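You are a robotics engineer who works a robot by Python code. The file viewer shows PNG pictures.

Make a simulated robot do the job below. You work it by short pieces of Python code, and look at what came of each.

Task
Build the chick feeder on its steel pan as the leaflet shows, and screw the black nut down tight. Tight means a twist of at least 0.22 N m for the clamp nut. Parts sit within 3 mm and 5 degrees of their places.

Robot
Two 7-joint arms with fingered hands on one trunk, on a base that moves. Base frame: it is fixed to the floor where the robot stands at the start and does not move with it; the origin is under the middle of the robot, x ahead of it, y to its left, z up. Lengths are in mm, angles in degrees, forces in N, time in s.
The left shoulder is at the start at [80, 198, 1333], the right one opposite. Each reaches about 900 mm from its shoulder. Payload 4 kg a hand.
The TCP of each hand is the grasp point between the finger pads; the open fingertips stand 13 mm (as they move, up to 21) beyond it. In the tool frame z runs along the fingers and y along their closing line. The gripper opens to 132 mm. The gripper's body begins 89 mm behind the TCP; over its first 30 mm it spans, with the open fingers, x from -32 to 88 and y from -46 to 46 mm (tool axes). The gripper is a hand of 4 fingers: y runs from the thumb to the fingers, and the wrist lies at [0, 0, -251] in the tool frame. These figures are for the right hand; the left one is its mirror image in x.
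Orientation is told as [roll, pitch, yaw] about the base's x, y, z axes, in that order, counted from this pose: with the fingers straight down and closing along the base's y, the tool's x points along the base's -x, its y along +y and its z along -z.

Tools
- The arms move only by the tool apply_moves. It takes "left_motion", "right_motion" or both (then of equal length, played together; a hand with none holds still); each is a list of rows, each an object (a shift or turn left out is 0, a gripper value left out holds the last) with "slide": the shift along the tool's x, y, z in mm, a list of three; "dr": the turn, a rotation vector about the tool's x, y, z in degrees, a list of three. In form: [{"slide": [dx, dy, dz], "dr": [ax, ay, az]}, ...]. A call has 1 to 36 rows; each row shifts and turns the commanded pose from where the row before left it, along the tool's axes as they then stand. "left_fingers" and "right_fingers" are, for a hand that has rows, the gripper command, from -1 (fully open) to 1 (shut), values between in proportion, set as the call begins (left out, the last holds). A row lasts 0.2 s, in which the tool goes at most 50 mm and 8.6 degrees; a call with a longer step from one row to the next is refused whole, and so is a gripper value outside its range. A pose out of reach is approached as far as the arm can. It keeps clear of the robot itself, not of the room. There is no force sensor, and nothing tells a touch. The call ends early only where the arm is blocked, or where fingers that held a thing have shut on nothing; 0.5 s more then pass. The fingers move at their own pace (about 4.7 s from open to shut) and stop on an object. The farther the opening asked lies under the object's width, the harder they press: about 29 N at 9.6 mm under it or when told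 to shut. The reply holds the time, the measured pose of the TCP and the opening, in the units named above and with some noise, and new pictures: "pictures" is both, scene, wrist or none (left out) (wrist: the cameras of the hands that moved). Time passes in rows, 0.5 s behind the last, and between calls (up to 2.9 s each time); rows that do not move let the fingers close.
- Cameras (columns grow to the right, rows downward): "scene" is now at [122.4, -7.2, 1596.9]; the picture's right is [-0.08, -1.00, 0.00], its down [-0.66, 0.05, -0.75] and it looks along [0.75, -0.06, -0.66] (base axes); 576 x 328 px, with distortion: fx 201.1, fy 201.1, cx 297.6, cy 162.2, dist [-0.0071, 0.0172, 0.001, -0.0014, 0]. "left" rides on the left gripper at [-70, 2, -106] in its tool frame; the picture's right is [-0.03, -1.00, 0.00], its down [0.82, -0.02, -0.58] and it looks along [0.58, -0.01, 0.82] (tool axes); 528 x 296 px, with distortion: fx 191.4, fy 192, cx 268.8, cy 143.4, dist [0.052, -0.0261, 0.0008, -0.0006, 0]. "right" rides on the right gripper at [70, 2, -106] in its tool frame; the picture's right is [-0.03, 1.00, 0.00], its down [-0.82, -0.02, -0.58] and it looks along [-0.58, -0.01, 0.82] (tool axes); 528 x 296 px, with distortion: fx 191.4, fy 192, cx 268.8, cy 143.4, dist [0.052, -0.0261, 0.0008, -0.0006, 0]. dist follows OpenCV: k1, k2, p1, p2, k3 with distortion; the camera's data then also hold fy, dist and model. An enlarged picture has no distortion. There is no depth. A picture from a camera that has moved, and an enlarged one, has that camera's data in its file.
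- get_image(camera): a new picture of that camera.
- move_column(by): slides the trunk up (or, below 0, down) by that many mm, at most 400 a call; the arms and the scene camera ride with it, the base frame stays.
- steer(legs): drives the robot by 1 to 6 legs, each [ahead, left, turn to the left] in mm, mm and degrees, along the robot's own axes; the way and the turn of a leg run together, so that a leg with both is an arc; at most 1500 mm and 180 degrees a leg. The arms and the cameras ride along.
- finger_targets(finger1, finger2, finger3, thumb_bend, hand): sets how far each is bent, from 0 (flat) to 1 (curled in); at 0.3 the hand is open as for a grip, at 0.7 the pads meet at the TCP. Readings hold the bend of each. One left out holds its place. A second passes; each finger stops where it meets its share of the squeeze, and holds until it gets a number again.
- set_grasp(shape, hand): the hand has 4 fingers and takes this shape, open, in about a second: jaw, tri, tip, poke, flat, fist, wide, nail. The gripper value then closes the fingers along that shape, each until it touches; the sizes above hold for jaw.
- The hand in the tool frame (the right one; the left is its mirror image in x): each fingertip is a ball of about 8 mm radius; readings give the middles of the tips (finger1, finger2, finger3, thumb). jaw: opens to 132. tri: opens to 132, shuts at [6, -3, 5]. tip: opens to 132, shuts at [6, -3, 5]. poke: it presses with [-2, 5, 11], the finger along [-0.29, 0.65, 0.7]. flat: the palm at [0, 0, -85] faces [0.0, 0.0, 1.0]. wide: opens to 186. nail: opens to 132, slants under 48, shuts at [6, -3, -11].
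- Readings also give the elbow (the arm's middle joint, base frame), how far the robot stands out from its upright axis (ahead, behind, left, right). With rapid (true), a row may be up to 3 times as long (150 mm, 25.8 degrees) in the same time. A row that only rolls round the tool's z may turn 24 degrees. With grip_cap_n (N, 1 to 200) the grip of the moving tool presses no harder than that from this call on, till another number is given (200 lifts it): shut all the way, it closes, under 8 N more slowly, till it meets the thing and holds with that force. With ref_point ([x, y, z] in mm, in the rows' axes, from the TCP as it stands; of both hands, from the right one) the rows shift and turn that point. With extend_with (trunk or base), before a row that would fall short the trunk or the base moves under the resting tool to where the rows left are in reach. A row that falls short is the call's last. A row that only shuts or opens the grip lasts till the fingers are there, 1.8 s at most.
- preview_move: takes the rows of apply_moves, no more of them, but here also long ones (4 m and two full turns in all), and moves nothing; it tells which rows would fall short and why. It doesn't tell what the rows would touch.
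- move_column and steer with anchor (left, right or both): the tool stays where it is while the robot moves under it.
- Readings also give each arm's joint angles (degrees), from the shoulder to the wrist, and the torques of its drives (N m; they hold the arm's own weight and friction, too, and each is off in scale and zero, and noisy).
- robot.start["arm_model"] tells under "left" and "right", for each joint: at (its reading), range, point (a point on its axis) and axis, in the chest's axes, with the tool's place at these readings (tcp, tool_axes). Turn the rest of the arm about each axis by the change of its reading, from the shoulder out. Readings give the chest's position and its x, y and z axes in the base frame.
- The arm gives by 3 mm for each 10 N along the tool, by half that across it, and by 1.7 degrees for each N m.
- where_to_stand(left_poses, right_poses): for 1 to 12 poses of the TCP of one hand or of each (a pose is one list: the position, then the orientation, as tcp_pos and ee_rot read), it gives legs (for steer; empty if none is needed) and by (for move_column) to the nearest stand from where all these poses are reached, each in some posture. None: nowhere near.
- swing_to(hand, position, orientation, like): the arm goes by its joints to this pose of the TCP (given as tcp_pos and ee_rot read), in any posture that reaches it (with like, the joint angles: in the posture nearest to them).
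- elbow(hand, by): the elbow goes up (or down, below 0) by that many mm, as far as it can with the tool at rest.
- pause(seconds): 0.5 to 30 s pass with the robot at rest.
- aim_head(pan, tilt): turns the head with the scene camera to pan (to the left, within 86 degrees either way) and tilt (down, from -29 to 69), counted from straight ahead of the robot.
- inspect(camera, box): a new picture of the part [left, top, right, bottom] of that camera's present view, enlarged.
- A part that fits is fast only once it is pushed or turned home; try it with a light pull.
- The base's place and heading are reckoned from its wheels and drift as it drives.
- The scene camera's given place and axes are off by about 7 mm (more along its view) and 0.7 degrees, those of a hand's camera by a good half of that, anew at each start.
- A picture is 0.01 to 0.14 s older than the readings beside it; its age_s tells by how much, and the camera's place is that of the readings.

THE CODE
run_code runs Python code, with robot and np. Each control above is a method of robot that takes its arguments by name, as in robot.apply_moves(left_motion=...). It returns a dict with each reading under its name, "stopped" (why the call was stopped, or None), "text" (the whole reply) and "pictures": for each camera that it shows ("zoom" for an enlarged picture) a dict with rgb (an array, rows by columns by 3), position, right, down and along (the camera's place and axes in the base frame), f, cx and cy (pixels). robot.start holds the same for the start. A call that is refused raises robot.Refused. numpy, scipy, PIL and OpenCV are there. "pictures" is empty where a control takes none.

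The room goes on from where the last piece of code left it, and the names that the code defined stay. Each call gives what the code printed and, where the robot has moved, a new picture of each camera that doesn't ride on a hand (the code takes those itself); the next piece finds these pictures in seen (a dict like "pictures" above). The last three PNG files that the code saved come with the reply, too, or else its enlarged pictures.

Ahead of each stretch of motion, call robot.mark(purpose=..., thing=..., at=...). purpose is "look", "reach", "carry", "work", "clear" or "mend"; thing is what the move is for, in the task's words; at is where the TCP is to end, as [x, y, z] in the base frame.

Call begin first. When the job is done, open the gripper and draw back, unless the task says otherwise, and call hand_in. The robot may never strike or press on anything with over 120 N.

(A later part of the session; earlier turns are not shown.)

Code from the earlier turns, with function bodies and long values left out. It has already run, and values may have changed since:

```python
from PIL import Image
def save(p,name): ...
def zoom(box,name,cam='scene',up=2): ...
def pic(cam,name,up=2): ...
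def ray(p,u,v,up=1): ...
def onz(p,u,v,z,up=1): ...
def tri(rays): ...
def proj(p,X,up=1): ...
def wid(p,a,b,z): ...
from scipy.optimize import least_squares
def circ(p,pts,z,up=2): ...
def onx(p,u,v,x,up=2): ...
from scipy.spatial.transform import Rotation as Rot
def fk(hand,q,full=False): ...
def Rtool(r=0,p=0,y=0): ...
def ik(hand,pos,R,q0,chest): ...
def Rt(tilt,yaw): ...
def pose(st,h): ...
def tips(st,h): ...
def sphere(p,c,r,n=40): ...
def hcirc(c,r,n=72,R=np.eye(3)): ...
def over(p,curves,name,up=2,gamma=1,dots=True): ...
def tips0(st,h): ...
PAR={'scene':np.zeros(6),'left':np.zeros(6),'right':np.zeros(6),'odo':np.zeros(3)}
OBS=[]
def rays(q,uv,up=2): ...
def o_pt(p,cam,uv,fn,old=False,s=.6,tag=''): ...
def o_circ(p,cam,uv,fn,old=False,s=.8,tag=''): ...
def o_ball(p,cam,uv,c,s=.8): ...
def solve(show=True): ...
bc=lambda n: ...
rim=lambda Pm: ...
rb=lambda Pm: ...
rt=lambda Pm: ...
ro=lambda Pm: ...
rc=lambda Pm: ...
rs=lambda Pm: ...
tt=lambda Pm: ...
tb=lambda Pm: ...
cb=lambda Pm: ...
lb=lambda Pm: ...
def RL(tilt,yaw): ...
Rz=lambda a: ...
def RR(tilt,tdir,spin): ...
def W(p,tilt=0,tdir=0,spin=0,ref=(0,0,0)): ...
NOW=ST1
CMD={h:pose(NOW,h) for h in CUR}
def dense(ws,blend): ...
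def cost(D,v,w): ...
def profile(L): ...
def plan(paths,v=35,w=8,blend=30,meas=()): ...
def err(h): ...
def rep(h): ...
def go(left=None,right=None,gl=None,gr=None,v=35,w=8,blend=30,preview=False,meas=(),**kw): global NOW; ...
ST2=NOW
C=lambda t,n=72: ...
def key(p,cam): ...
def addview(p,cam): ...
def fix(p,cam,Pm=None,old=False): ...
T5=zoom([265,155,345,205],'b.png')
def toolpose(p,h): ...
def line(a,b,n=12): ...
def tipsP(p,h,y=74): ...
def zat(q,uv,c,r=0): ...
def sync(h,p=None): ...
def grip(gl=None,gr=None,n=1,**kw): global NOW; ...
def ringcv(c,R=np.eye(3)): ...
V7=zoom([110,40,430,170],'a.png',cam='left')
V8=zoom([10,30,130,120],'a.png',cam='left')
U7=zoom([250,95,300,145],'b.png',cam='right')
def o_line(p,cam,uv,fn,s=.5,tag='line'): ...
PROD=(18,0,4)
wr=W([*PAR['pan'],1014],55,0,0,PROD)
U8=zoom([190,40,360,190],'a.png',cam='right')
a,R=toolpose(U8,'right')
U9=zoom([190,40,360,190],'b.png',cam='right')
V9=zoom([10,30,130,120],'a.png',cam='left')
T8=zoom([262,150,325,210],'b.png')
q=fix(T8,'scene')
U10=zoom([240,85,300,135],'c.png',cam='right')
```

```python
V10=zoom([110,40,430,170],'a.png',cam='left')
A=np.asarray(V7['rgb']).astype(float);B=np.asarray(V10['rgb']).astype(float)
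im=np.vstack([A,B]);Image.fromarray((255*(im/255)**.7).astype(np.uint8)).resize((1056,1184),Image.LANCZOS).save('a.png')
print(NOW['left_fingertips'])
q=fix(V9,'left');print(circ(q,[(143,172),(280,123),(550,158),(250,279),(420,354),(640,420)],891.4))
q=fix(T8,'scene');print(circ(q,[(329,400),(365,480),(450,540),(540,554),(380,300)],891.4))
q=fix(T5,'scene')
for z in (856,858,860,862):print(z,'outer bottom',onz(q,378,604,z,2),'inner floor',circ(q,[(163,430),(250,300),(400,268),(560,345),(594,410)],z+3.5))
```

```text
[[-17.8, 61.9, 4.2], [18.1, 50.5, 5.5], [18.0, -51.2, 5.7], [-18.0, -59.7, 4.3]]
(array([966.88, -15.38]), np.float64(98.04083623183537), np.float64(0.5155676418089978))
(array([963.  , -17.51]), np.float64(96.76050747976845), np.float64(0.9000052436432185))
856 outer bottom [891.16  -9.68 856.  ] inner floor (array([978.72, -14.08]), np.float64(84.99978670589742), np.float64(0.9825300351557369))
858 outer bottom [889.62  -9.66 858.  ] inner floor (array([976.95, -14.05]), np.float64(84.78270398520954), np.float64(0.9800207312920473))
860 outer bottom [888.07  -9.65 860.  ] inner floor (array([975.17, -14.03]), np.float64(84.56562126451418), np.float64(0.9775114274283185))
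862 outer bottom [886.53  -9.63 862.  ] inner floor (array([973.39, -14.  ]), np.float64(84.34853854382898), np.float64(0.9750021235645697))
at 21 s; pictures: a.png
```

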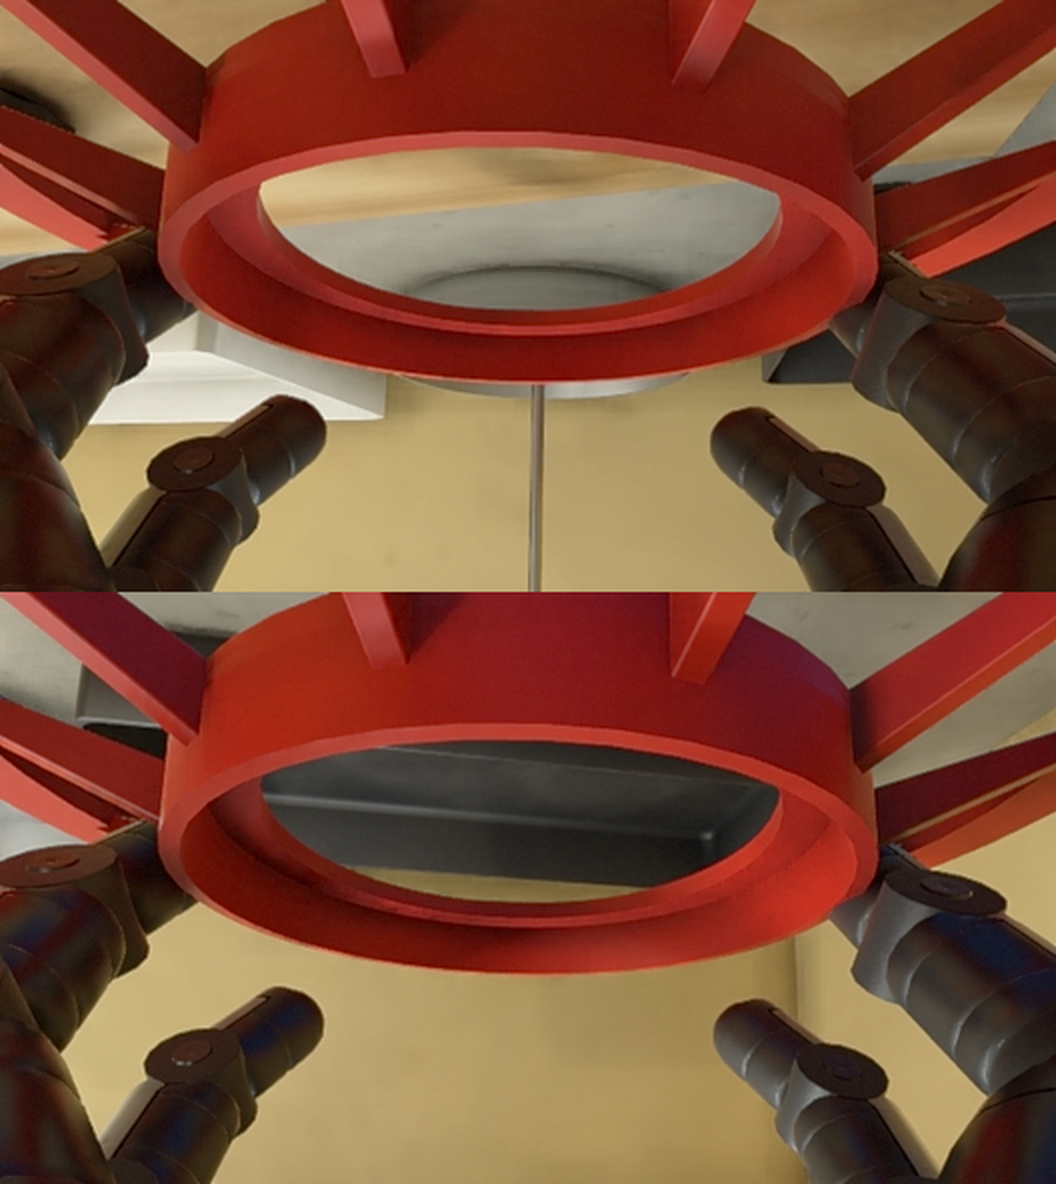

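```python
def Rxy(a,b): return Rot.from_rotvec(np.radians([a,b,0])).as_matrix()
def res_circ(q,uv,c,n,r):
    o,d=rays(q,uv);X=o+d*(((c-o)@n)/(d@n))[:,None];v=X-c;l=np.linalg.norm(v,axis=1)
    k=np.abs(d@n)/np.sqrt((d@n)**2+((v/l[:,None]*d).sum(1))**2);return (l-r)*k
def res_axis(q,uv,c,n,r=0):
    o,d=rays(q,uv);m=np.cross(d,n);m/=np.linalg.norm(m,axis=1)[:,None];e=m@(c-o);return np.abs(e)-r if r else e
def res_pt(q,uv,X):
    o,d=rays(q,uv);return np.cross(X-o,d[0])
def F(x):
    c=x[:3];n=Rxy(*x[3:])[:,2]
    return np.r_[res_circ(fix(V9,'left'),[(143,172),(280,123),(550,158),(250,279),(420,354),(640,420)],c+31.4*n,n,95.15),res_circ(fix(T8,'scene'),[(329,400),(365,480),(450,540),(540,554),(380,300)],c+31.4*n,n,95.15),
      res_axis(fix(V9,'left'),[(698,290),(649,580)],c,n),res_pt(fix(U9,'right'),(520,500),c+190.8*n),5*res_axis(fix(U10,'right'),[(460,100),(631,100),(471,550),(638,550)],c,n,4)]
s=least_squares(F,[960,-15,860,0,0]);print(s.x,s.fun)
print(ST2['right_joint torques'],NOW['right_joint torques'])
pr=pic('right','a.png');T9=zoom([268,178,312,208],'b.png');V11=zoom([0,130,70,230],'c.png',cam='left')
```

```text
[963.34 -15.42 860.76  -0.05  -0.49] [-0.5  -0.66 -0.15  0.75  0.38  0.08  0.78 -1.36  0.75  1.39 -1.1   0.71
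  1.32  0.03  0.34 -0.24  0.55  1.09  0.67 -0.02]
[0.26, 13.06, 8.09, 6.04, -0.2, -0.69, 0.02] [0.29, 29.49, 9.84, 6.46, -0.33, -0.85, 0.05]
at 21 s; pictures: a.png, b.png, c.png
```

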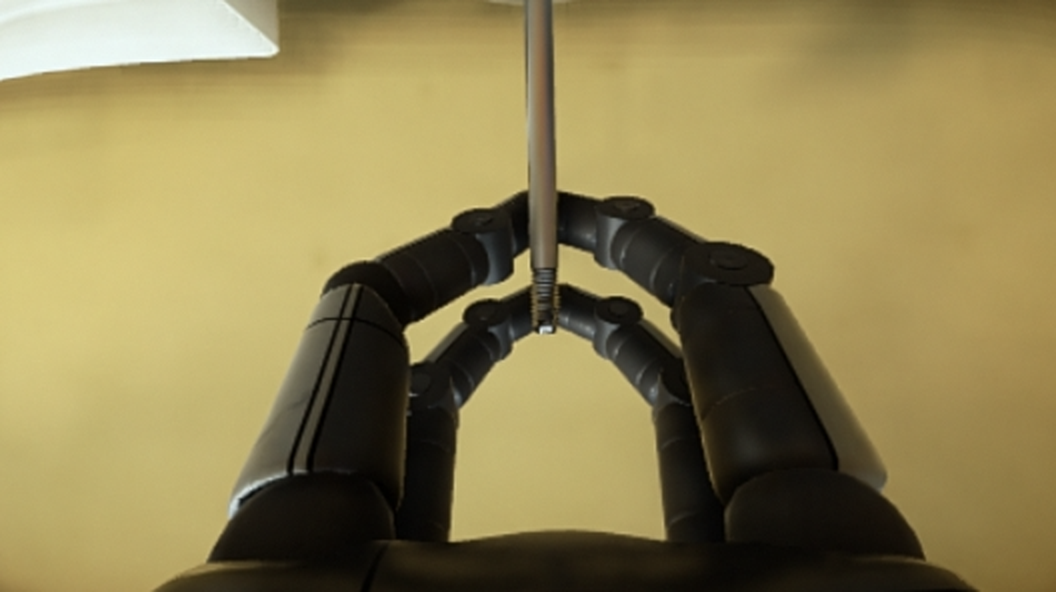

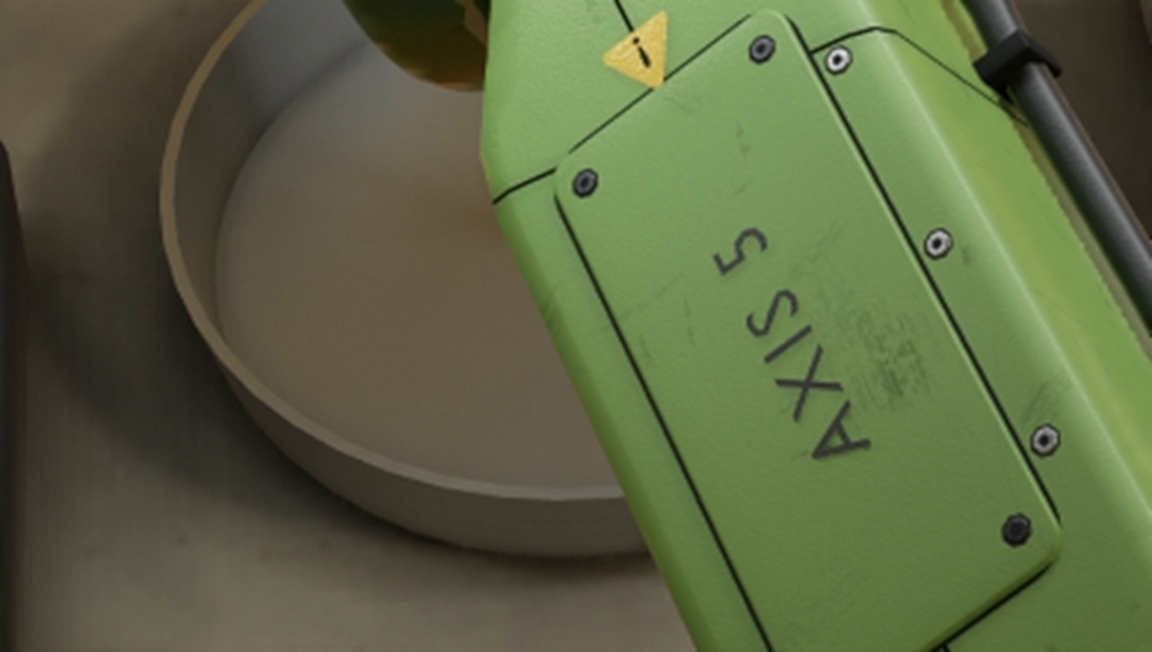

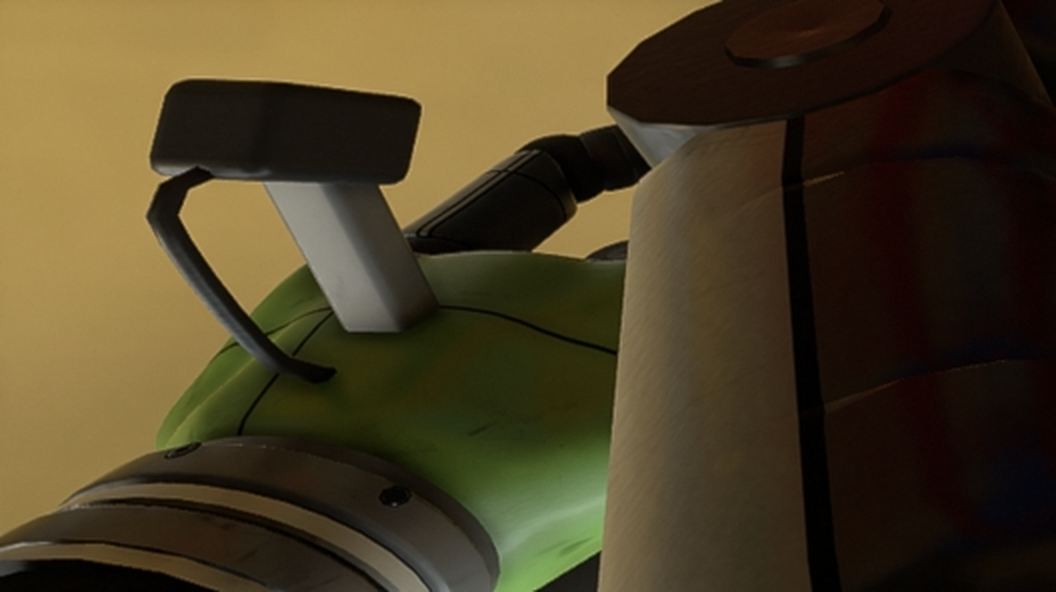

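```python
PC=np.array([962.5,-15.4]);u15=np.array([np.cos(np.radians(12)),np.sin(np.radians(12))])
PM=(0,0,5)
g=np.r_[PC-90.9*u15,880]
w1=W([915,-17,1018],52,0,4);w2=W(g+[-14,-3,62],26,12,95,PM);w3=W(g+[-7,-1.5,27],22,12,102,PM)
q0=np.array(NOW['right_joint angles'])
for s in (w1,w2,w3,W(g,22,12,102,PM),W([591,16,890],22,12,102,PM)):
    q0,e=ik('right',s[:3],RR(*s[3:]),q0,np.array(NOW['chest position']));print(q0.round(0),round(e,1))
_=go(right=[w1,w2,w3,W(g,22,12,102,PM)],preview=True,v=22)
```

```text
[-20.  26.  17.  61. 143.  66.  92.] 0.0
[-15.  27.  25.  48. 153.  88. -16.] 0.0
[-15.  36.  18.  38. 155.  83. -21.] 0.0
[-15.  42.  10.  32. 158.  74. -18.] 0.0
[-36. -17.  32.  93. 137. 107. -11.] 0.0
rows [19] every row is in reach
right fingertips at the last pose, as now bent (base frame): [[873.0, -52.0, 882.0], [864.0, -17.0, 880.0], [873.0, -15.0, 883.0], [882.0, -50.0, 885.0]]
at 21 s; pictures: scene
```

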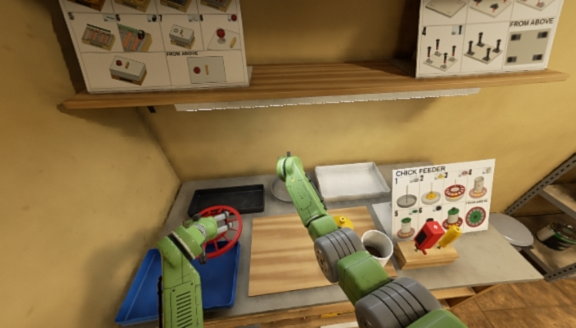

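```python
g=np.r_[PC-89.2*u15,880]
w2=W(g+[-14,-3,62],26,12,95,PM);w3=W(g+[-7,-1.5,29],22,12,102,PM)
robot.mark(purpose='mend',thing='steel pan',at=W(g,22,12,102,PM)[:3].round().tolist())
grip(gr=22)
go(right=[w1,w2,w3],v=22,blend=18)
U11=zoom([100,0,500,250],'a.png',cam='right');a,R=toolpose(U11,'right');print(a-CMD['right'][0],a+R@PM)
def pancv(c,R=np.eye(3)): 
    c=np.array(c,float);return [hcirc(c+R@[0,0,31.4],95.15,72,R),hcirc(c+R@[0,0,3.5],84.5,50,R),line(c+R@[0,0,3.5],c+R@[0,0,190.8],20)]
over(fix(U11,'right'),pancv([*PC,860]),'a.png')
T10=zoom([262,150,325,215],'b.png');over(fix(T10,'scene'),pancv([*PC,860]),'b.png')
```

```text
t 21.9 stopped None
right pos [981.9, -14.9, 1031.7] err [-0.32 -0.35  0.66] [-0.   0.2  0.4] gap 22.5 
   q [-18.3, 42.5, 8.8, 45.5, 145.0, 52.6, 102.0] tq [0.43, 28.6, 10.03, 6.58, -0.41, -0.76, 0.02] 
   tips [[18.5, 19.6, 5.0], [-18.2, 18.5, 5.8], [-17.1, -19.0, 4.2], [17.3, -19.5, 4.5]]
   bend [0.63, 0.64, 0.63, 0.63]
t 25.9 stopped None chest [151.3, -0.3, 1378.1]
right pos [867.4, -36.0, 914.2] err [ 0.98 -0.16  0.56] [ 0.04 -0.2   0.3 ] gap 22.2 
   q [-14.3, 35.2, 18.7, 38.6, 155.3, 83.1, -21.8] tq [0.29, 27.27, 9.6, 5.86, 0.06, -0.39, 0.0] 
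   tips [[18.5, 19.6, 5.0], [-18.2, 18.5, 5.8], [-17.1, -19.0, 4.2], [17.3, -19.5, 4.5]]
[-0.4  -0.82  0.16] [867.86 -36.26 909.17]
at 26 s; pictures: scene, a.png, b.png
```

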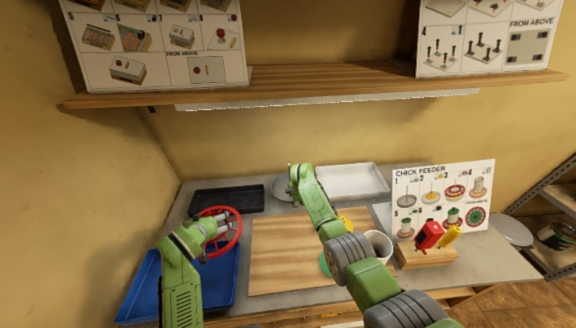

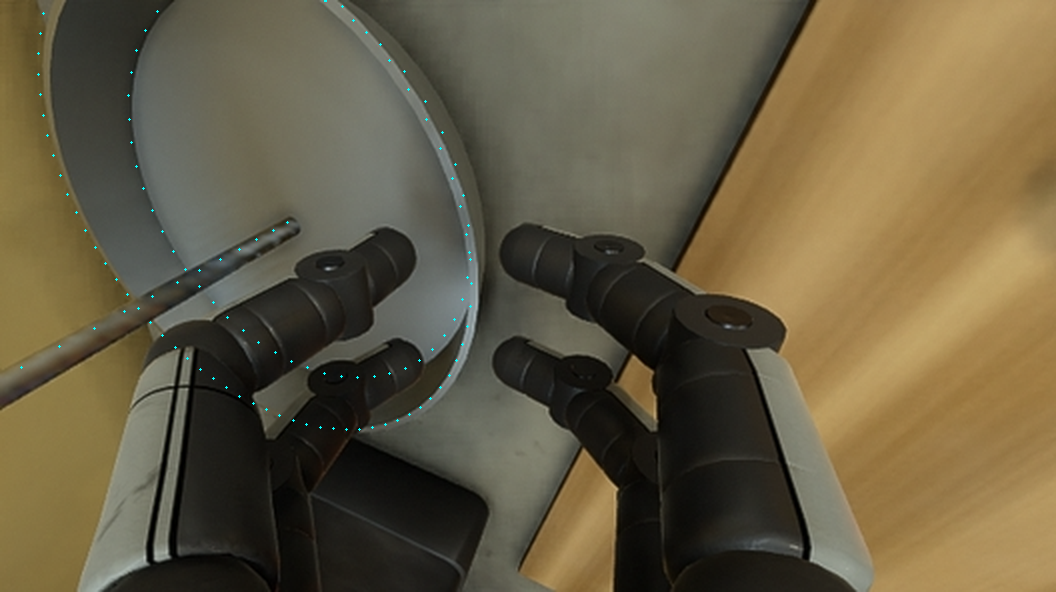

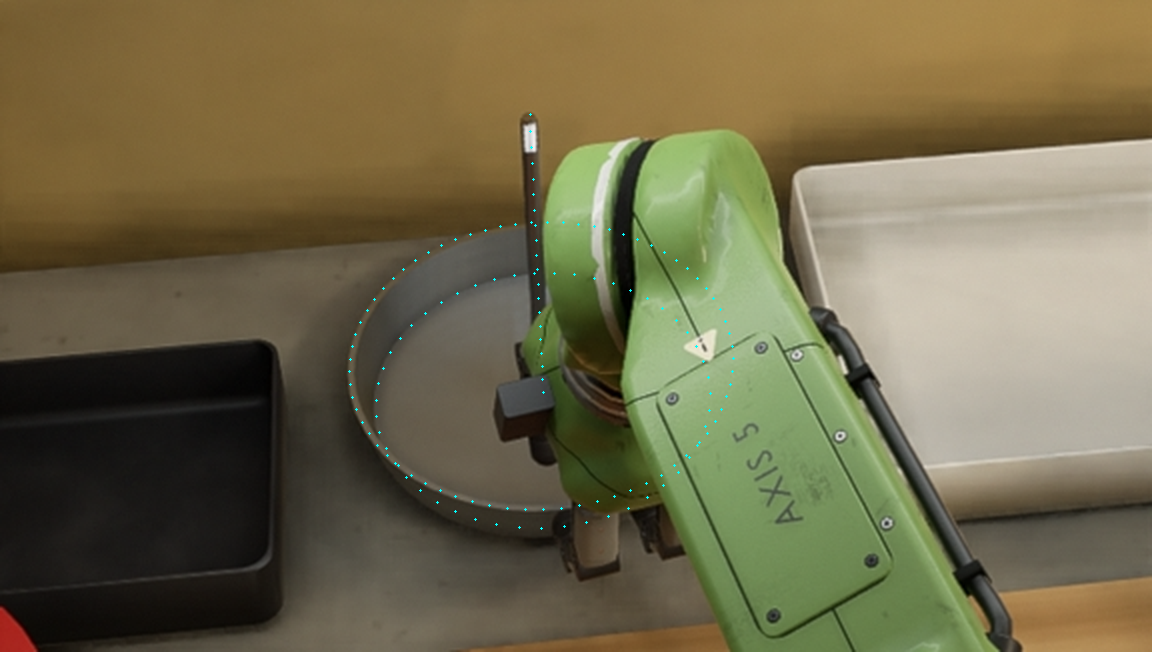

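```python
g=np.r_[PC-89.2*u15+[-0.7,0.3],879.5]
robot.mark(purpose='reach',thing='steel pan',at=W(g,22,12,102,PM)[:3].round().tolist())
go(right=[W(g,22,12,102,PM)],v=12)
grip(gr=0)
U12=zoom([100,0,500,250],'a.png',cam='right');a,R=toolpose(U12,'right');print(a-CMD['right'][0],a+R@PM)
over(fix(U12,'right'),pancv([*PC,860]),'a.png',gamma=.7)
```

```text
t 27.2 stopped None chest [151.5, -0.4, 1378.1]
right pos [873.4, -33.3, 885.4] err [0.68 0.74 1.26] [ 0.04 -0.2   0.3 ] gap 22.2 
   q [-14.4, 41.1, 11.5, 33.0, 158.3, 74.6, -18.5] tq [0.66, 27.14, 9.63, 6.45, 0.01, -0.33, 0.03] 
   tips [[18.5, 19.6, 5.0], [-18.2, 18.5, 5.8], [-17.1, -19.0, 4.2], [17.3, -19.5, 4.5]]
t 29.9 stopped None
right pos [875.5, -33.9, 884.1] err [ 2.78  0.14 -0.04] [ 0.24 -0.15  0.2 ] gap 0.2 
   q [-14.5, 41.3, 11.5, 32.8, 158.2, 74.7, -18.3] tq [0.03, 31.67, 10.77, 7.08, -0.03, -0.67, 0.02] 
   tips [[18.0, 6.8, 4.4], [-18.1, 7.4, 4.8], [-18.1, -5.6, 4.8], [17.7, -5.7, 4.3]]
   bend [0.71, 0.71, 0.71, 0.71]
[0.55 1.42 0.94] [875.11 -32.21 880.44]
at 30 s; pictures: scene, a.png
```

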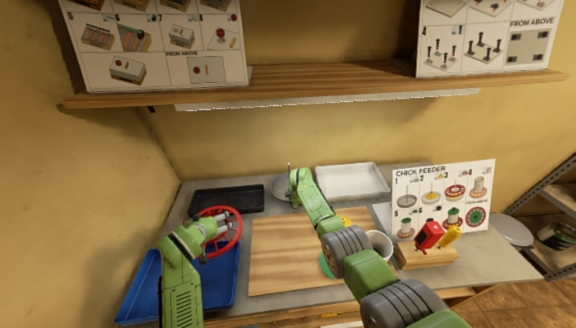

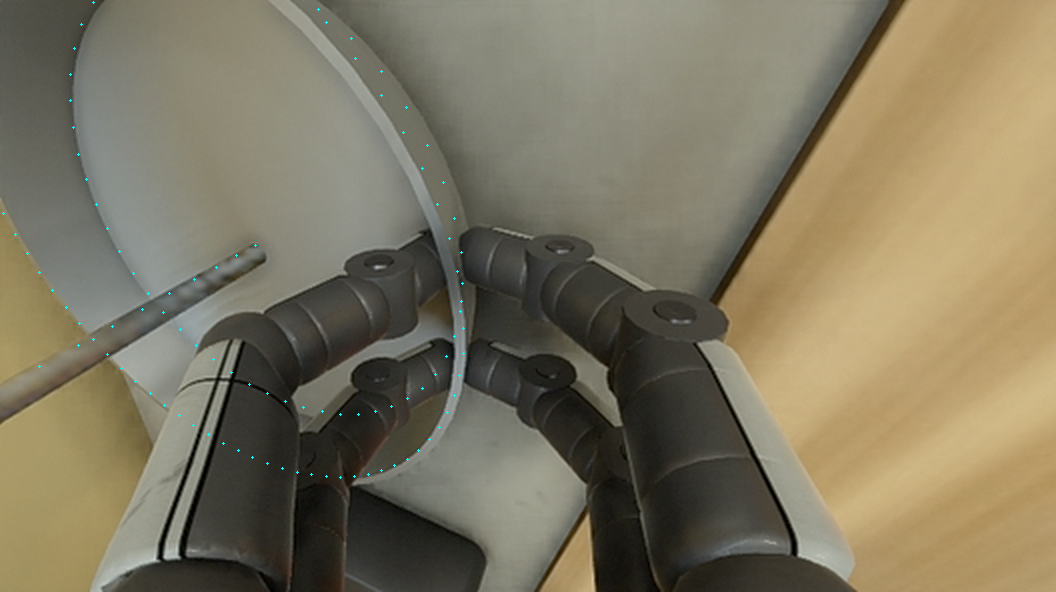

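```python
G0=g.copy();DEST=np.array([680,35.])
robot.mark(purpose='carry',thing='steel pan',at=[591,16,893])
go(right=[W(G0+[-6,1,12],22,12,102,PM),W(G0+[-35,6,15],22,12,102,PM)],v=10,blend=8)
U13=zoom([100,0,500,250],'a.png',cam='right');a,R=toolpose(U13,'right');print(a-CMD['right'][0],a+R@PM)
over(fix(U13,'right'),pancv([*(PC+[-35,6]),860]),'a.png',gamma=.7)
T11=zoom([262,155,325,220],'b.png');over(fix(T11,'scene'),pancv([*(PC+[-35,6]),860]),'b.png')
V12=zoom([0,10,130,120],'c.png',cam='left');over(fix(V12,'left'),pancv([*(PC+[-35,6]),860]),'c.png')
```

```text
t 31.6 stopped None chest [153.0, 0.1, 1378.5]
right pos [837.7, -28.6, 901.8] err [-0.02 -0.56  2.66] [0.06 0.22 0.4 ] gap 0.2 
   q [-16.0, 27.6, 22.4, 44.4, 153.4, 86.4, -21.2] tq [0.31, 30.4, 11.42, 8.04, -0.07, -0.92, 0.0] 
   tips [[18.0, 6.8, 4.4], [-18.1, 7.4, 4.8], [-18.1, -5.6, 5.0], [18.0, -6.3, 4.7]]
[-0.28  0.51  3.11] [839.24 -27.12 897.6 ]
at 32 s; pictures: scene, a.png, b.png, c.png
```

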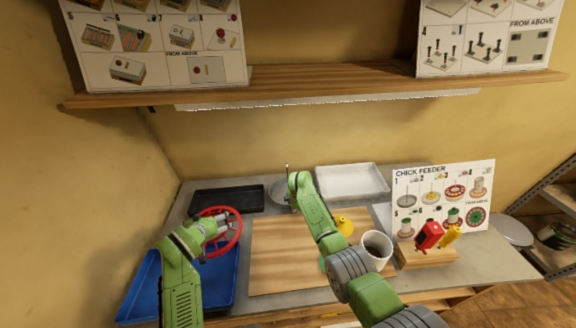

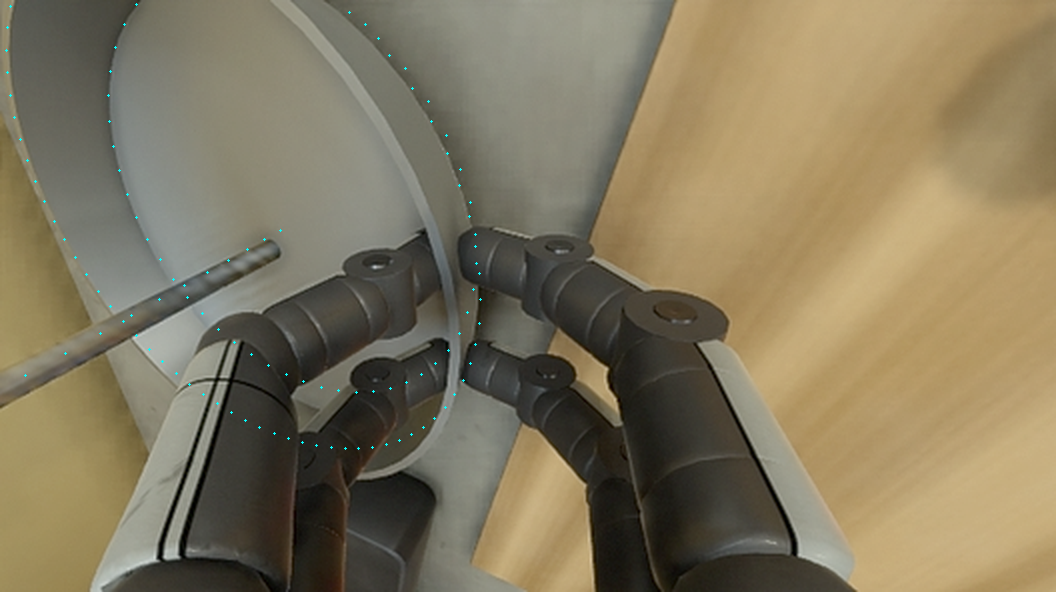

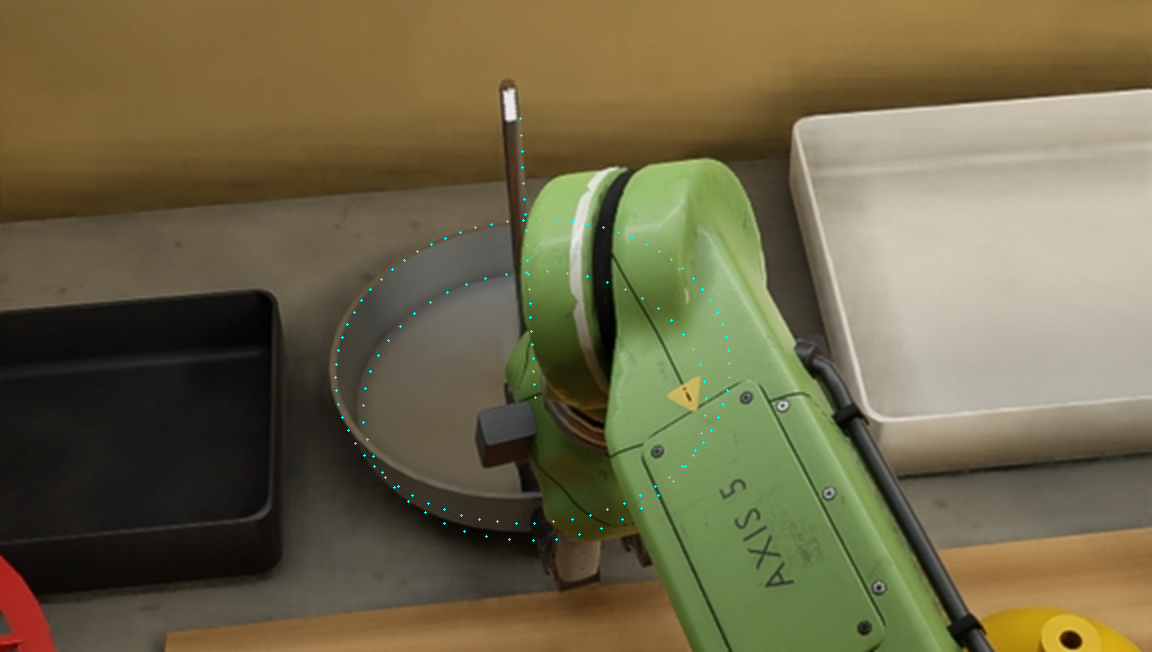

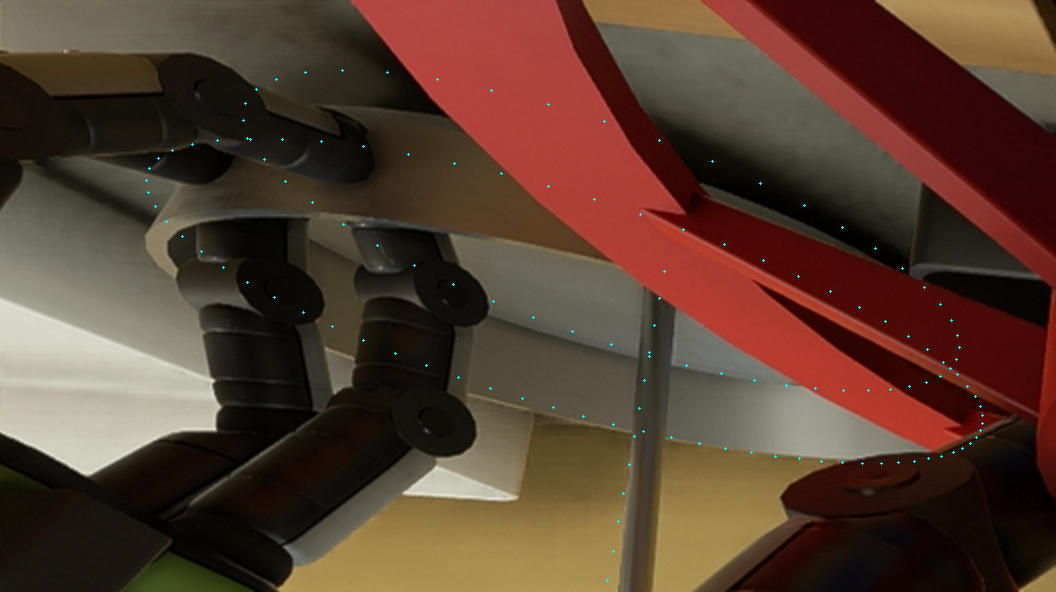

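```python
G1=np.r_[G0[:2]+(DEST-PC),885.5]
go(right=[W(G1+[25,-4,8],22,12,102,PM),W(G1,22,12,102,PM)],v=16,blend=12)
U14=zoom([100,0,500,250],'a.png',cam='right');a,R=toolpose(U14,'right');print(a-CMD['right'][0],a+R@PM)
over(fix(U14,'right'),pancv([*DEST,868]),'a.png',gamma=.7)
T12=zoom([240,185,335,275],'b.png');over(fix(T12,'scene'),pancv([*DEST,868])+[[bc('bBL')(PAR)]],'b.png')
```

```text
t 35.7 stopped None chest [150.7, -0.0, 1379.0]
right pos [593.0, 15.8, 893.5] err [ 2.78 -0.56  3.36] [ 0.13 -0.59  0.3 ] gap 0.6 
   q [-35.5, -21.7, 40.5, 87.4, 139.0, 102.9, -9.6] tq [-0.66, 9.79, 7.34, 5.5, 0.11, 0.01, 0.07] 
   tips [[18.0, 6.8, 4.4], [-18.1, 7.4, 4.8], [-18.0, -4.8, 5.6], [18.4, -5.9, 4.8]]
[ 1.02 -1.29  2.38] [593.11  15.47 887.9 ]
at 36 s; pictures: scene, a.png, b.png
```

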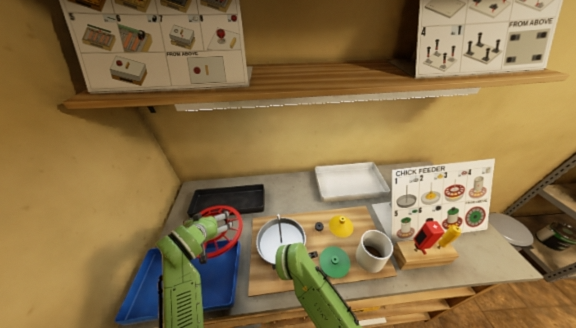

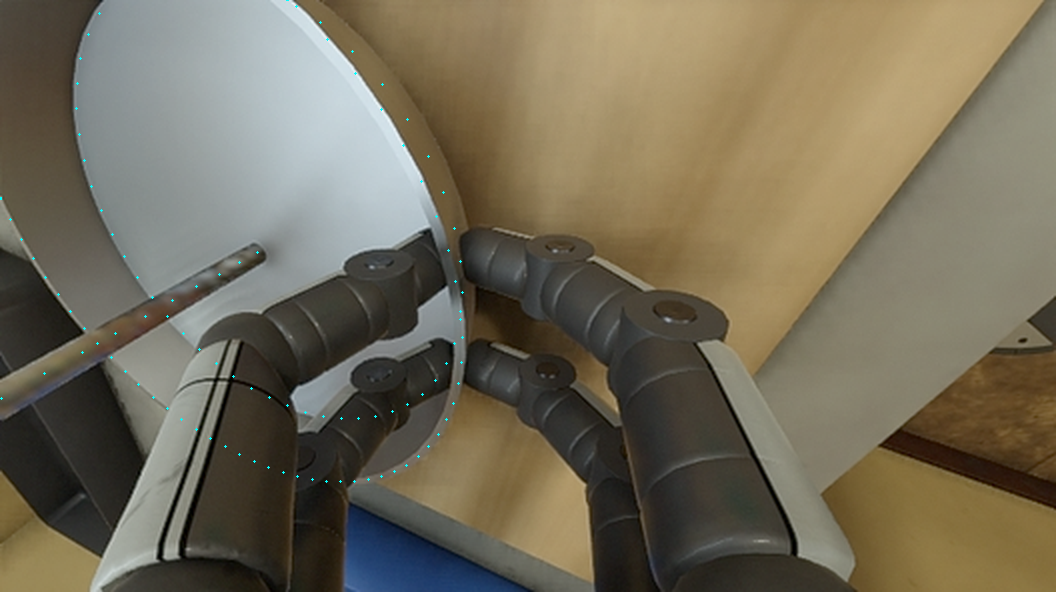

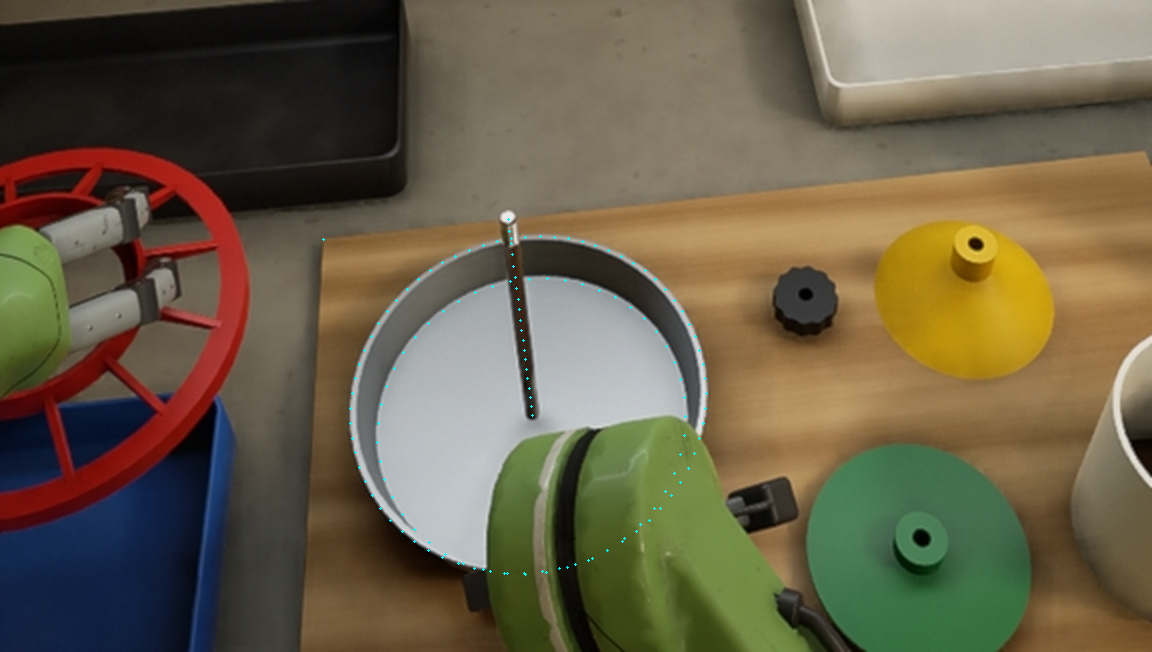

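```python
robot.mark(purpose='clear',thing='steel pan',at=[582,10,940])
grip(gr=20)
U15=zoom([100,0,500,250],'c.png',cam='right');over(fix(U15,'right'),pancv([*DEST,868]),'c.png',gamma=.7)
sync('right',U15)
PK=(18,0,6);CK=np.r_[PAR['cone'][:2],914]
wr=W(CK+[-22,9,24],46,-22,-22,PK)
robot.mark(purpose='reach',thing='yellow cone of the chick feeder',at=W(CK,46,-22,-22,PK)[:3].round().tolist())
go(right=[W(G1+[-11,-3,52],22,12,100,PM),W([665,-160,975],42,-17,-5),wr],v=28,gr=42,blend=[22,40])
U16=zoom([150,0,400,170],'a.png',cam='right');a,R=toolpose(U16,'right');print(a-CMD['right'][0],a+R@PK)
def conecv(top,R=np.eye(3)):
    top=np.array(top,float);return [hcirc(top,12,24,R),hcirc(top,4.7,10,R),hcirc(top+R@[0,0,-19.7],12,24,R),hcirc(top+R@[0,0,-53.7],51.9,72,R)]
over(fix(U16,'right'),conecv(PAR['cone']),'a.png')
T13=zoom([250,200,315,270],'b.png');over(fix(T13,'scene'),pancv([*DEST,868]),'b.png')
```

```text
t 37.6 stopped None
right pos [592.3, 14.7, 888.5] err [ 2.08 -1.66 -1.64] [0.1  0.02 0.3 ] gap 20.0 
   q [-35.4, -21.4, 40.3, 86.9, 139.4, 103.0, -9.7] tq [0.68, 10.63, 7.71, 6.37, -0.18, -0.42, 0.02] 
   tips [[17.9, 17.6, 4.8], [-17.8, 18.0, 6.2], [-17.8, -17.9, 5.0], [17.0, -18.1, 7.0]]
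   bend [0.64, 0.64, 0.64, 0.64]
sync right [ 1.02 -1.85 -0.4 ] [ 0.06 -0.01  0.16]
t 41.9 stopped None chest [150.6, -0.5, 1378.9]
right pos [718.2, -211.9, 955.9] err [0.09 1.6  0.78] [ 0.22 -0.2  -0.11] gap 42.1 
   q [-9.3, -14.2, 25.0, 99.7, 132.6, 83.5, 97.4] tq [0.32, 10.31, 7.2, 6.34, -0.64, -0.74, 0.04] 
   tips [[18.1, 28.7, 5.3], [-17.8, 29.1, 5.4], [-18.8, -29.5, 4.6], [17.6, -29.2, 4.6]]
[-0.38  1.88  0.86] [ 710.2  -208.44  938.86]
at 42 s; pictures: scene, c.png, a.png, b.png
```

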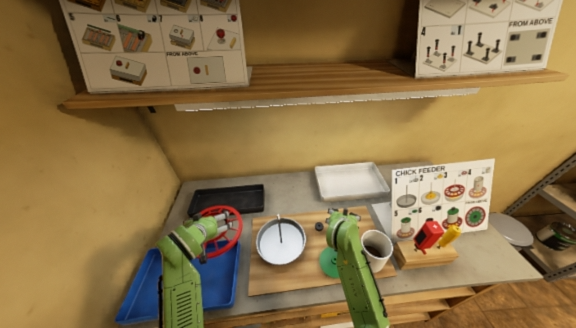

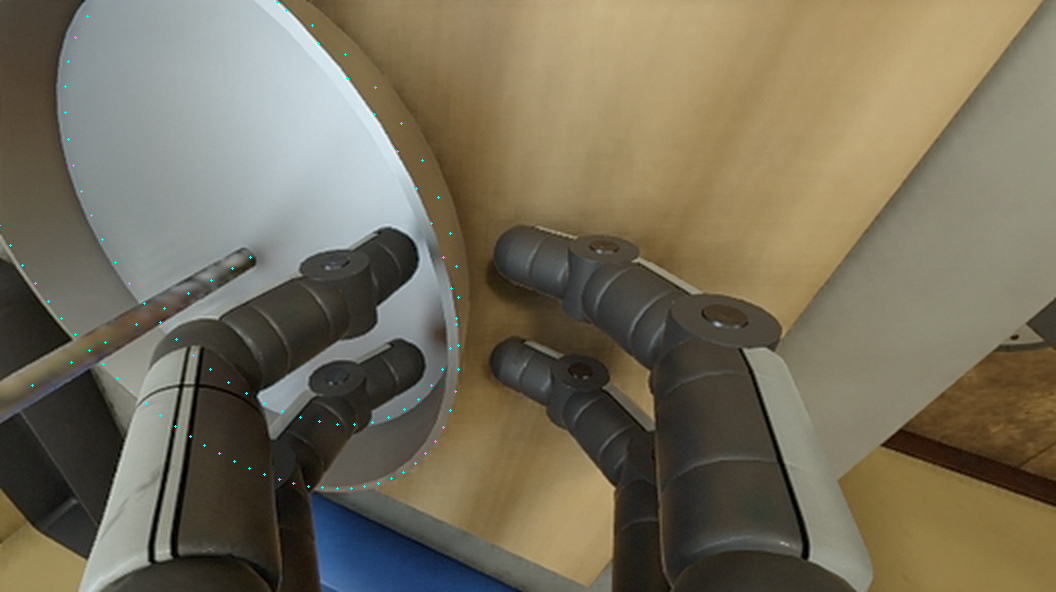

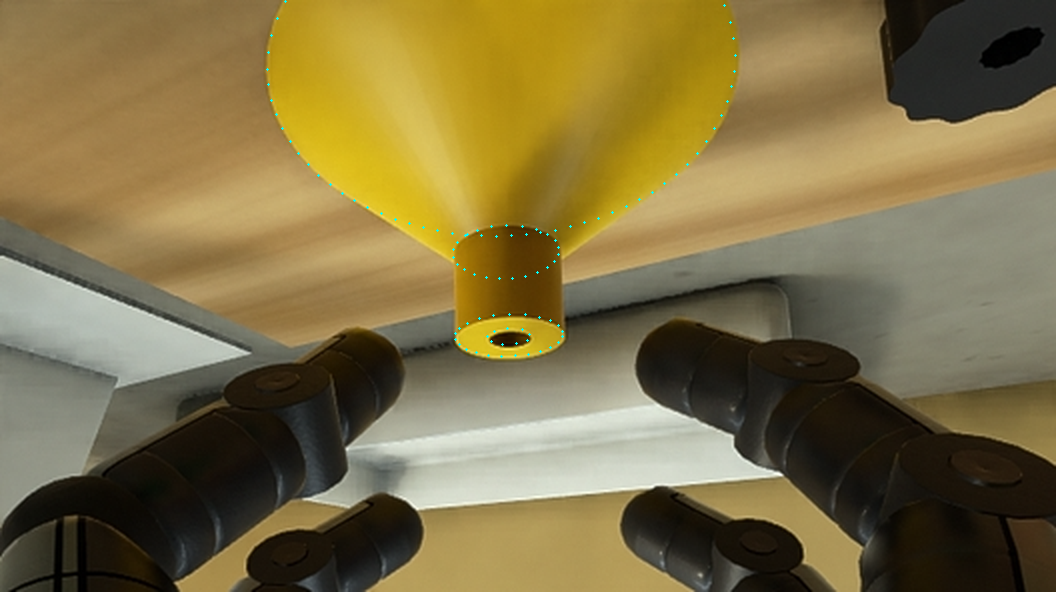

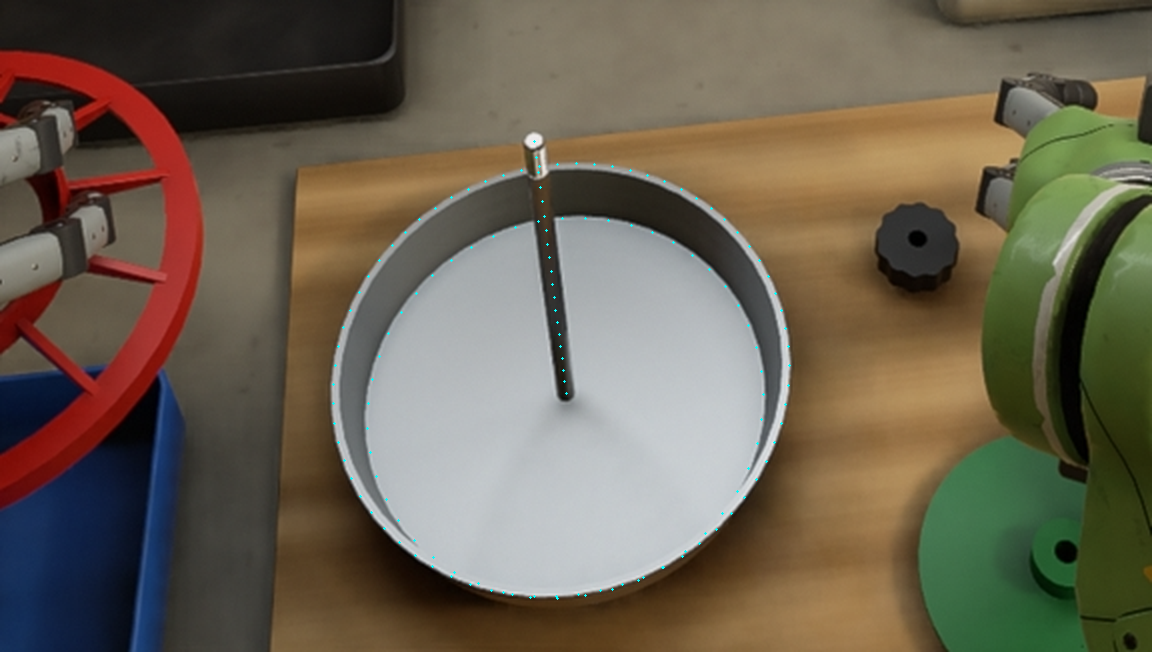

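```python
sync('right',U16)
CK=np.r_[732.6,-219.4,913]
go(right=[W(CK,46,-22,-22,PK)],v=12,gr=36)
U17=zoom([150,0,400,170],'a.png',cam='right');a,R=toolpose(U17,'right');print(a-CMD['right'][0],a+R@PK)
over(fix(U17,'right'),conecv(PAR['cone']),'a.png')
grip(gr=12,grip_cap_n=9)
U18=zoom([150,0,400,170],'b.png',cam='right');a,R=toolpose(U18,'right');print(a-CMD['right'][0],a+R@PK)
over(fix(U18,'right'),conecv(PAR['cone']),'b.png')
```

```text
sync right [-0.38  1.88  0.86] [ 0.36 -0.18 -0.11]
t 43.1 stopped None chest [150.8, -0.4, 1378.9]
right pos [739.5, -223.3, 929.8] err [-0.69 -0.83 -0.32] [-0.27 -0.11  0.38] gap 35.5 
   q [-7.0, -10.0, 21.9, 94.0, 135.7, 77.0, 98.9] tq [0.11, 12.32, 7.26, 6.73, -0.51, -0.71, 0.06] 
   tips [[17.1, 25.5, 5.0], [-18.1, 25.5, 5.2], [-18.3, -25.0, 4.5], [17.7, -26.3, 4.0]]
[-0.08  0.6   0.22] [ 732.51 -218.94  913.2 ]
t 44.4 stopped None
right pos [739.5, -223.1, 930.2] err [-0.69 -0.63  0.08] [-0.27 -0.11  0.38] gap 18.4 
   q [-7.0, -10.1, 21.9, 94.1, 135.7, 77.0, 98.9] tq [0.23, 12.53, 7.44, 6.57, -0.52, -0.66, 0.03] 
   tips [[18.2, 16.7, 5.3], [-17.9, 7.2, 2.6], [-18.3, -6.5, 1.9], [18.5, -17.1, 4.9]]
   bend [0.65, 0.72, 0.72, 0.64]
[-0.14  0.75  0.61] [ 732.46 -218.8   913.59]
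at 44 s; pictures: scene, a.png, b.png
```

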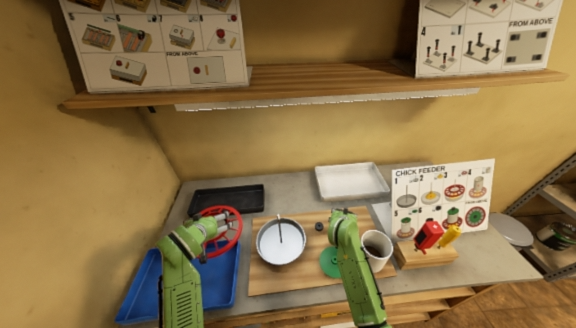

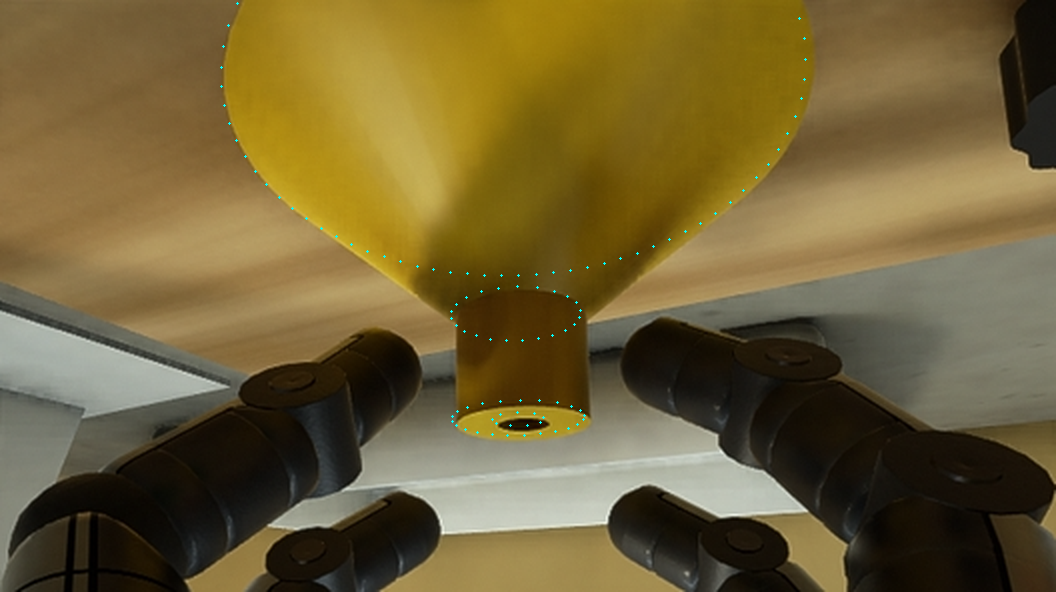

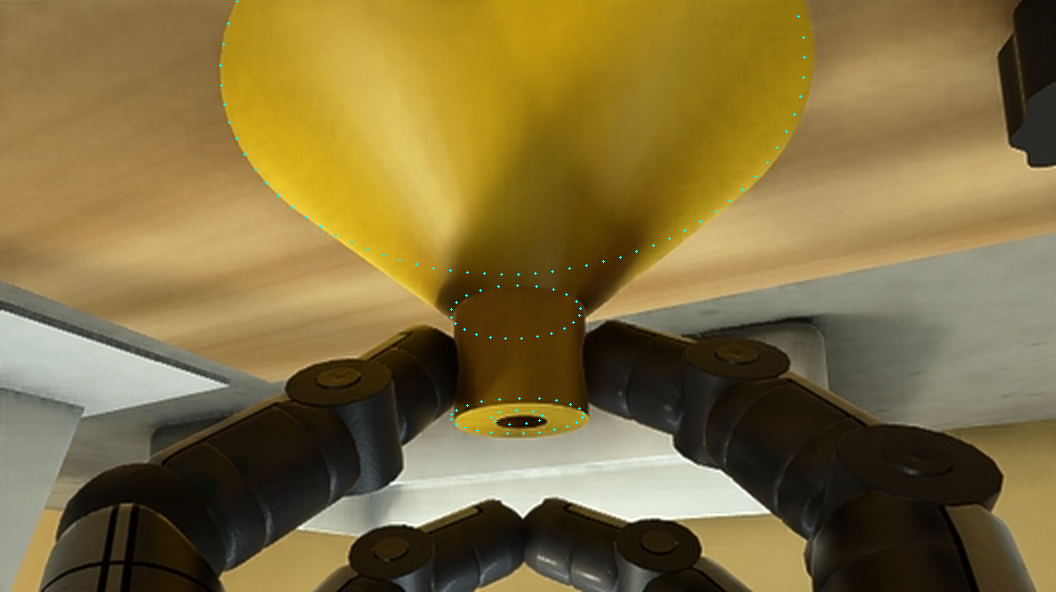

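```python
ROD=np.array([680.2,35.5])
robot.mark(purpose='carry',thing='yellow cone of the chick feeder',at=W([*ROD,917],46,3,3,PK)[:3].round().tolist())
go(right=[W(CK+[-2,6,22],46,-21,-21,PK)],v=14)
U19=zoom([150,0,400,170],'b.png',cam='right');d=np.abs(np.asarray(U19['rgb'],float)-np.asarray(U18['rgb'],float))[140:225,225:300].mean();print('diff',d)
ft=np.array(NOW['right_fingertips'])
if ft[0,1]-ft[3,1]>31:
    go(right=[W([705,-125,1085],46,-5,-5,PK),W([683,-40,1119],46,3,3,PK)],v=26,blend=50)
    U20=zoom([150,0,450,170],'a.png',cam='right');a,R=toolpose(U20,'right');print(a-CMD['right'][0],a+R@PK)
    over(fix(U20,'right'),conecv(a+R@PK+[0,0,9.5])+pancv([*ROD,868]),'a.png')
    T14=zoom([255,180,335,250],'c.png');over(fix(T14,'scene'),conecv(a+R@PK+[0,0,9.5])+pancv([*ROD,868]),'c.png')
```

```text
t 45.6 stopped None chest [150.7, -0.4, 1378.9]
right pos [738.6, -217.2, 951.6] err [ 0.36 -0.87 -0.52] [-0.33 -0.09  0.41] gap 18.3 
   q [-7.5, -11.0, 24.3, 96.4, 135.1, 81.2, 95.3] tq [0.17, 12.92, 7.51, 6.24, -0.59, -0.66, 0.02] 
   tips [[18.2, 16.7, 5.3], [-17.3, 5.3, 1.8], [-17.3, -7.0, 1.4], [18.5, -17.1, 4.9]]
diff 10.387555555555556
t 48.7 stopped None chest [150.7, -0.0, 1378.9]
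right pos [690.5, -38.2, 1133.3] err [-0.68  1.37 -2.82] [-0.49 -0.03  0.1 ] gap 18.3 
   q [-28.2, -11.9, 47.8, 104.0, 121.5, 118.7, 65.5] tq [0.7, 12.46, 8.25, 4.96, -0.26, -0.66, 0.01] 
   tips [[18.2, 16.7, 5.3], [-17.3, 5.3, 1.8], [-17.3, -7.0, 1.4], [18.5, -17.1, 4.9]]
[-0.47  1.78 -2.26] [ 682.54  -38.35 1116.74]
at 49 s; pictures: scene, b.png, a.png, c.png
```

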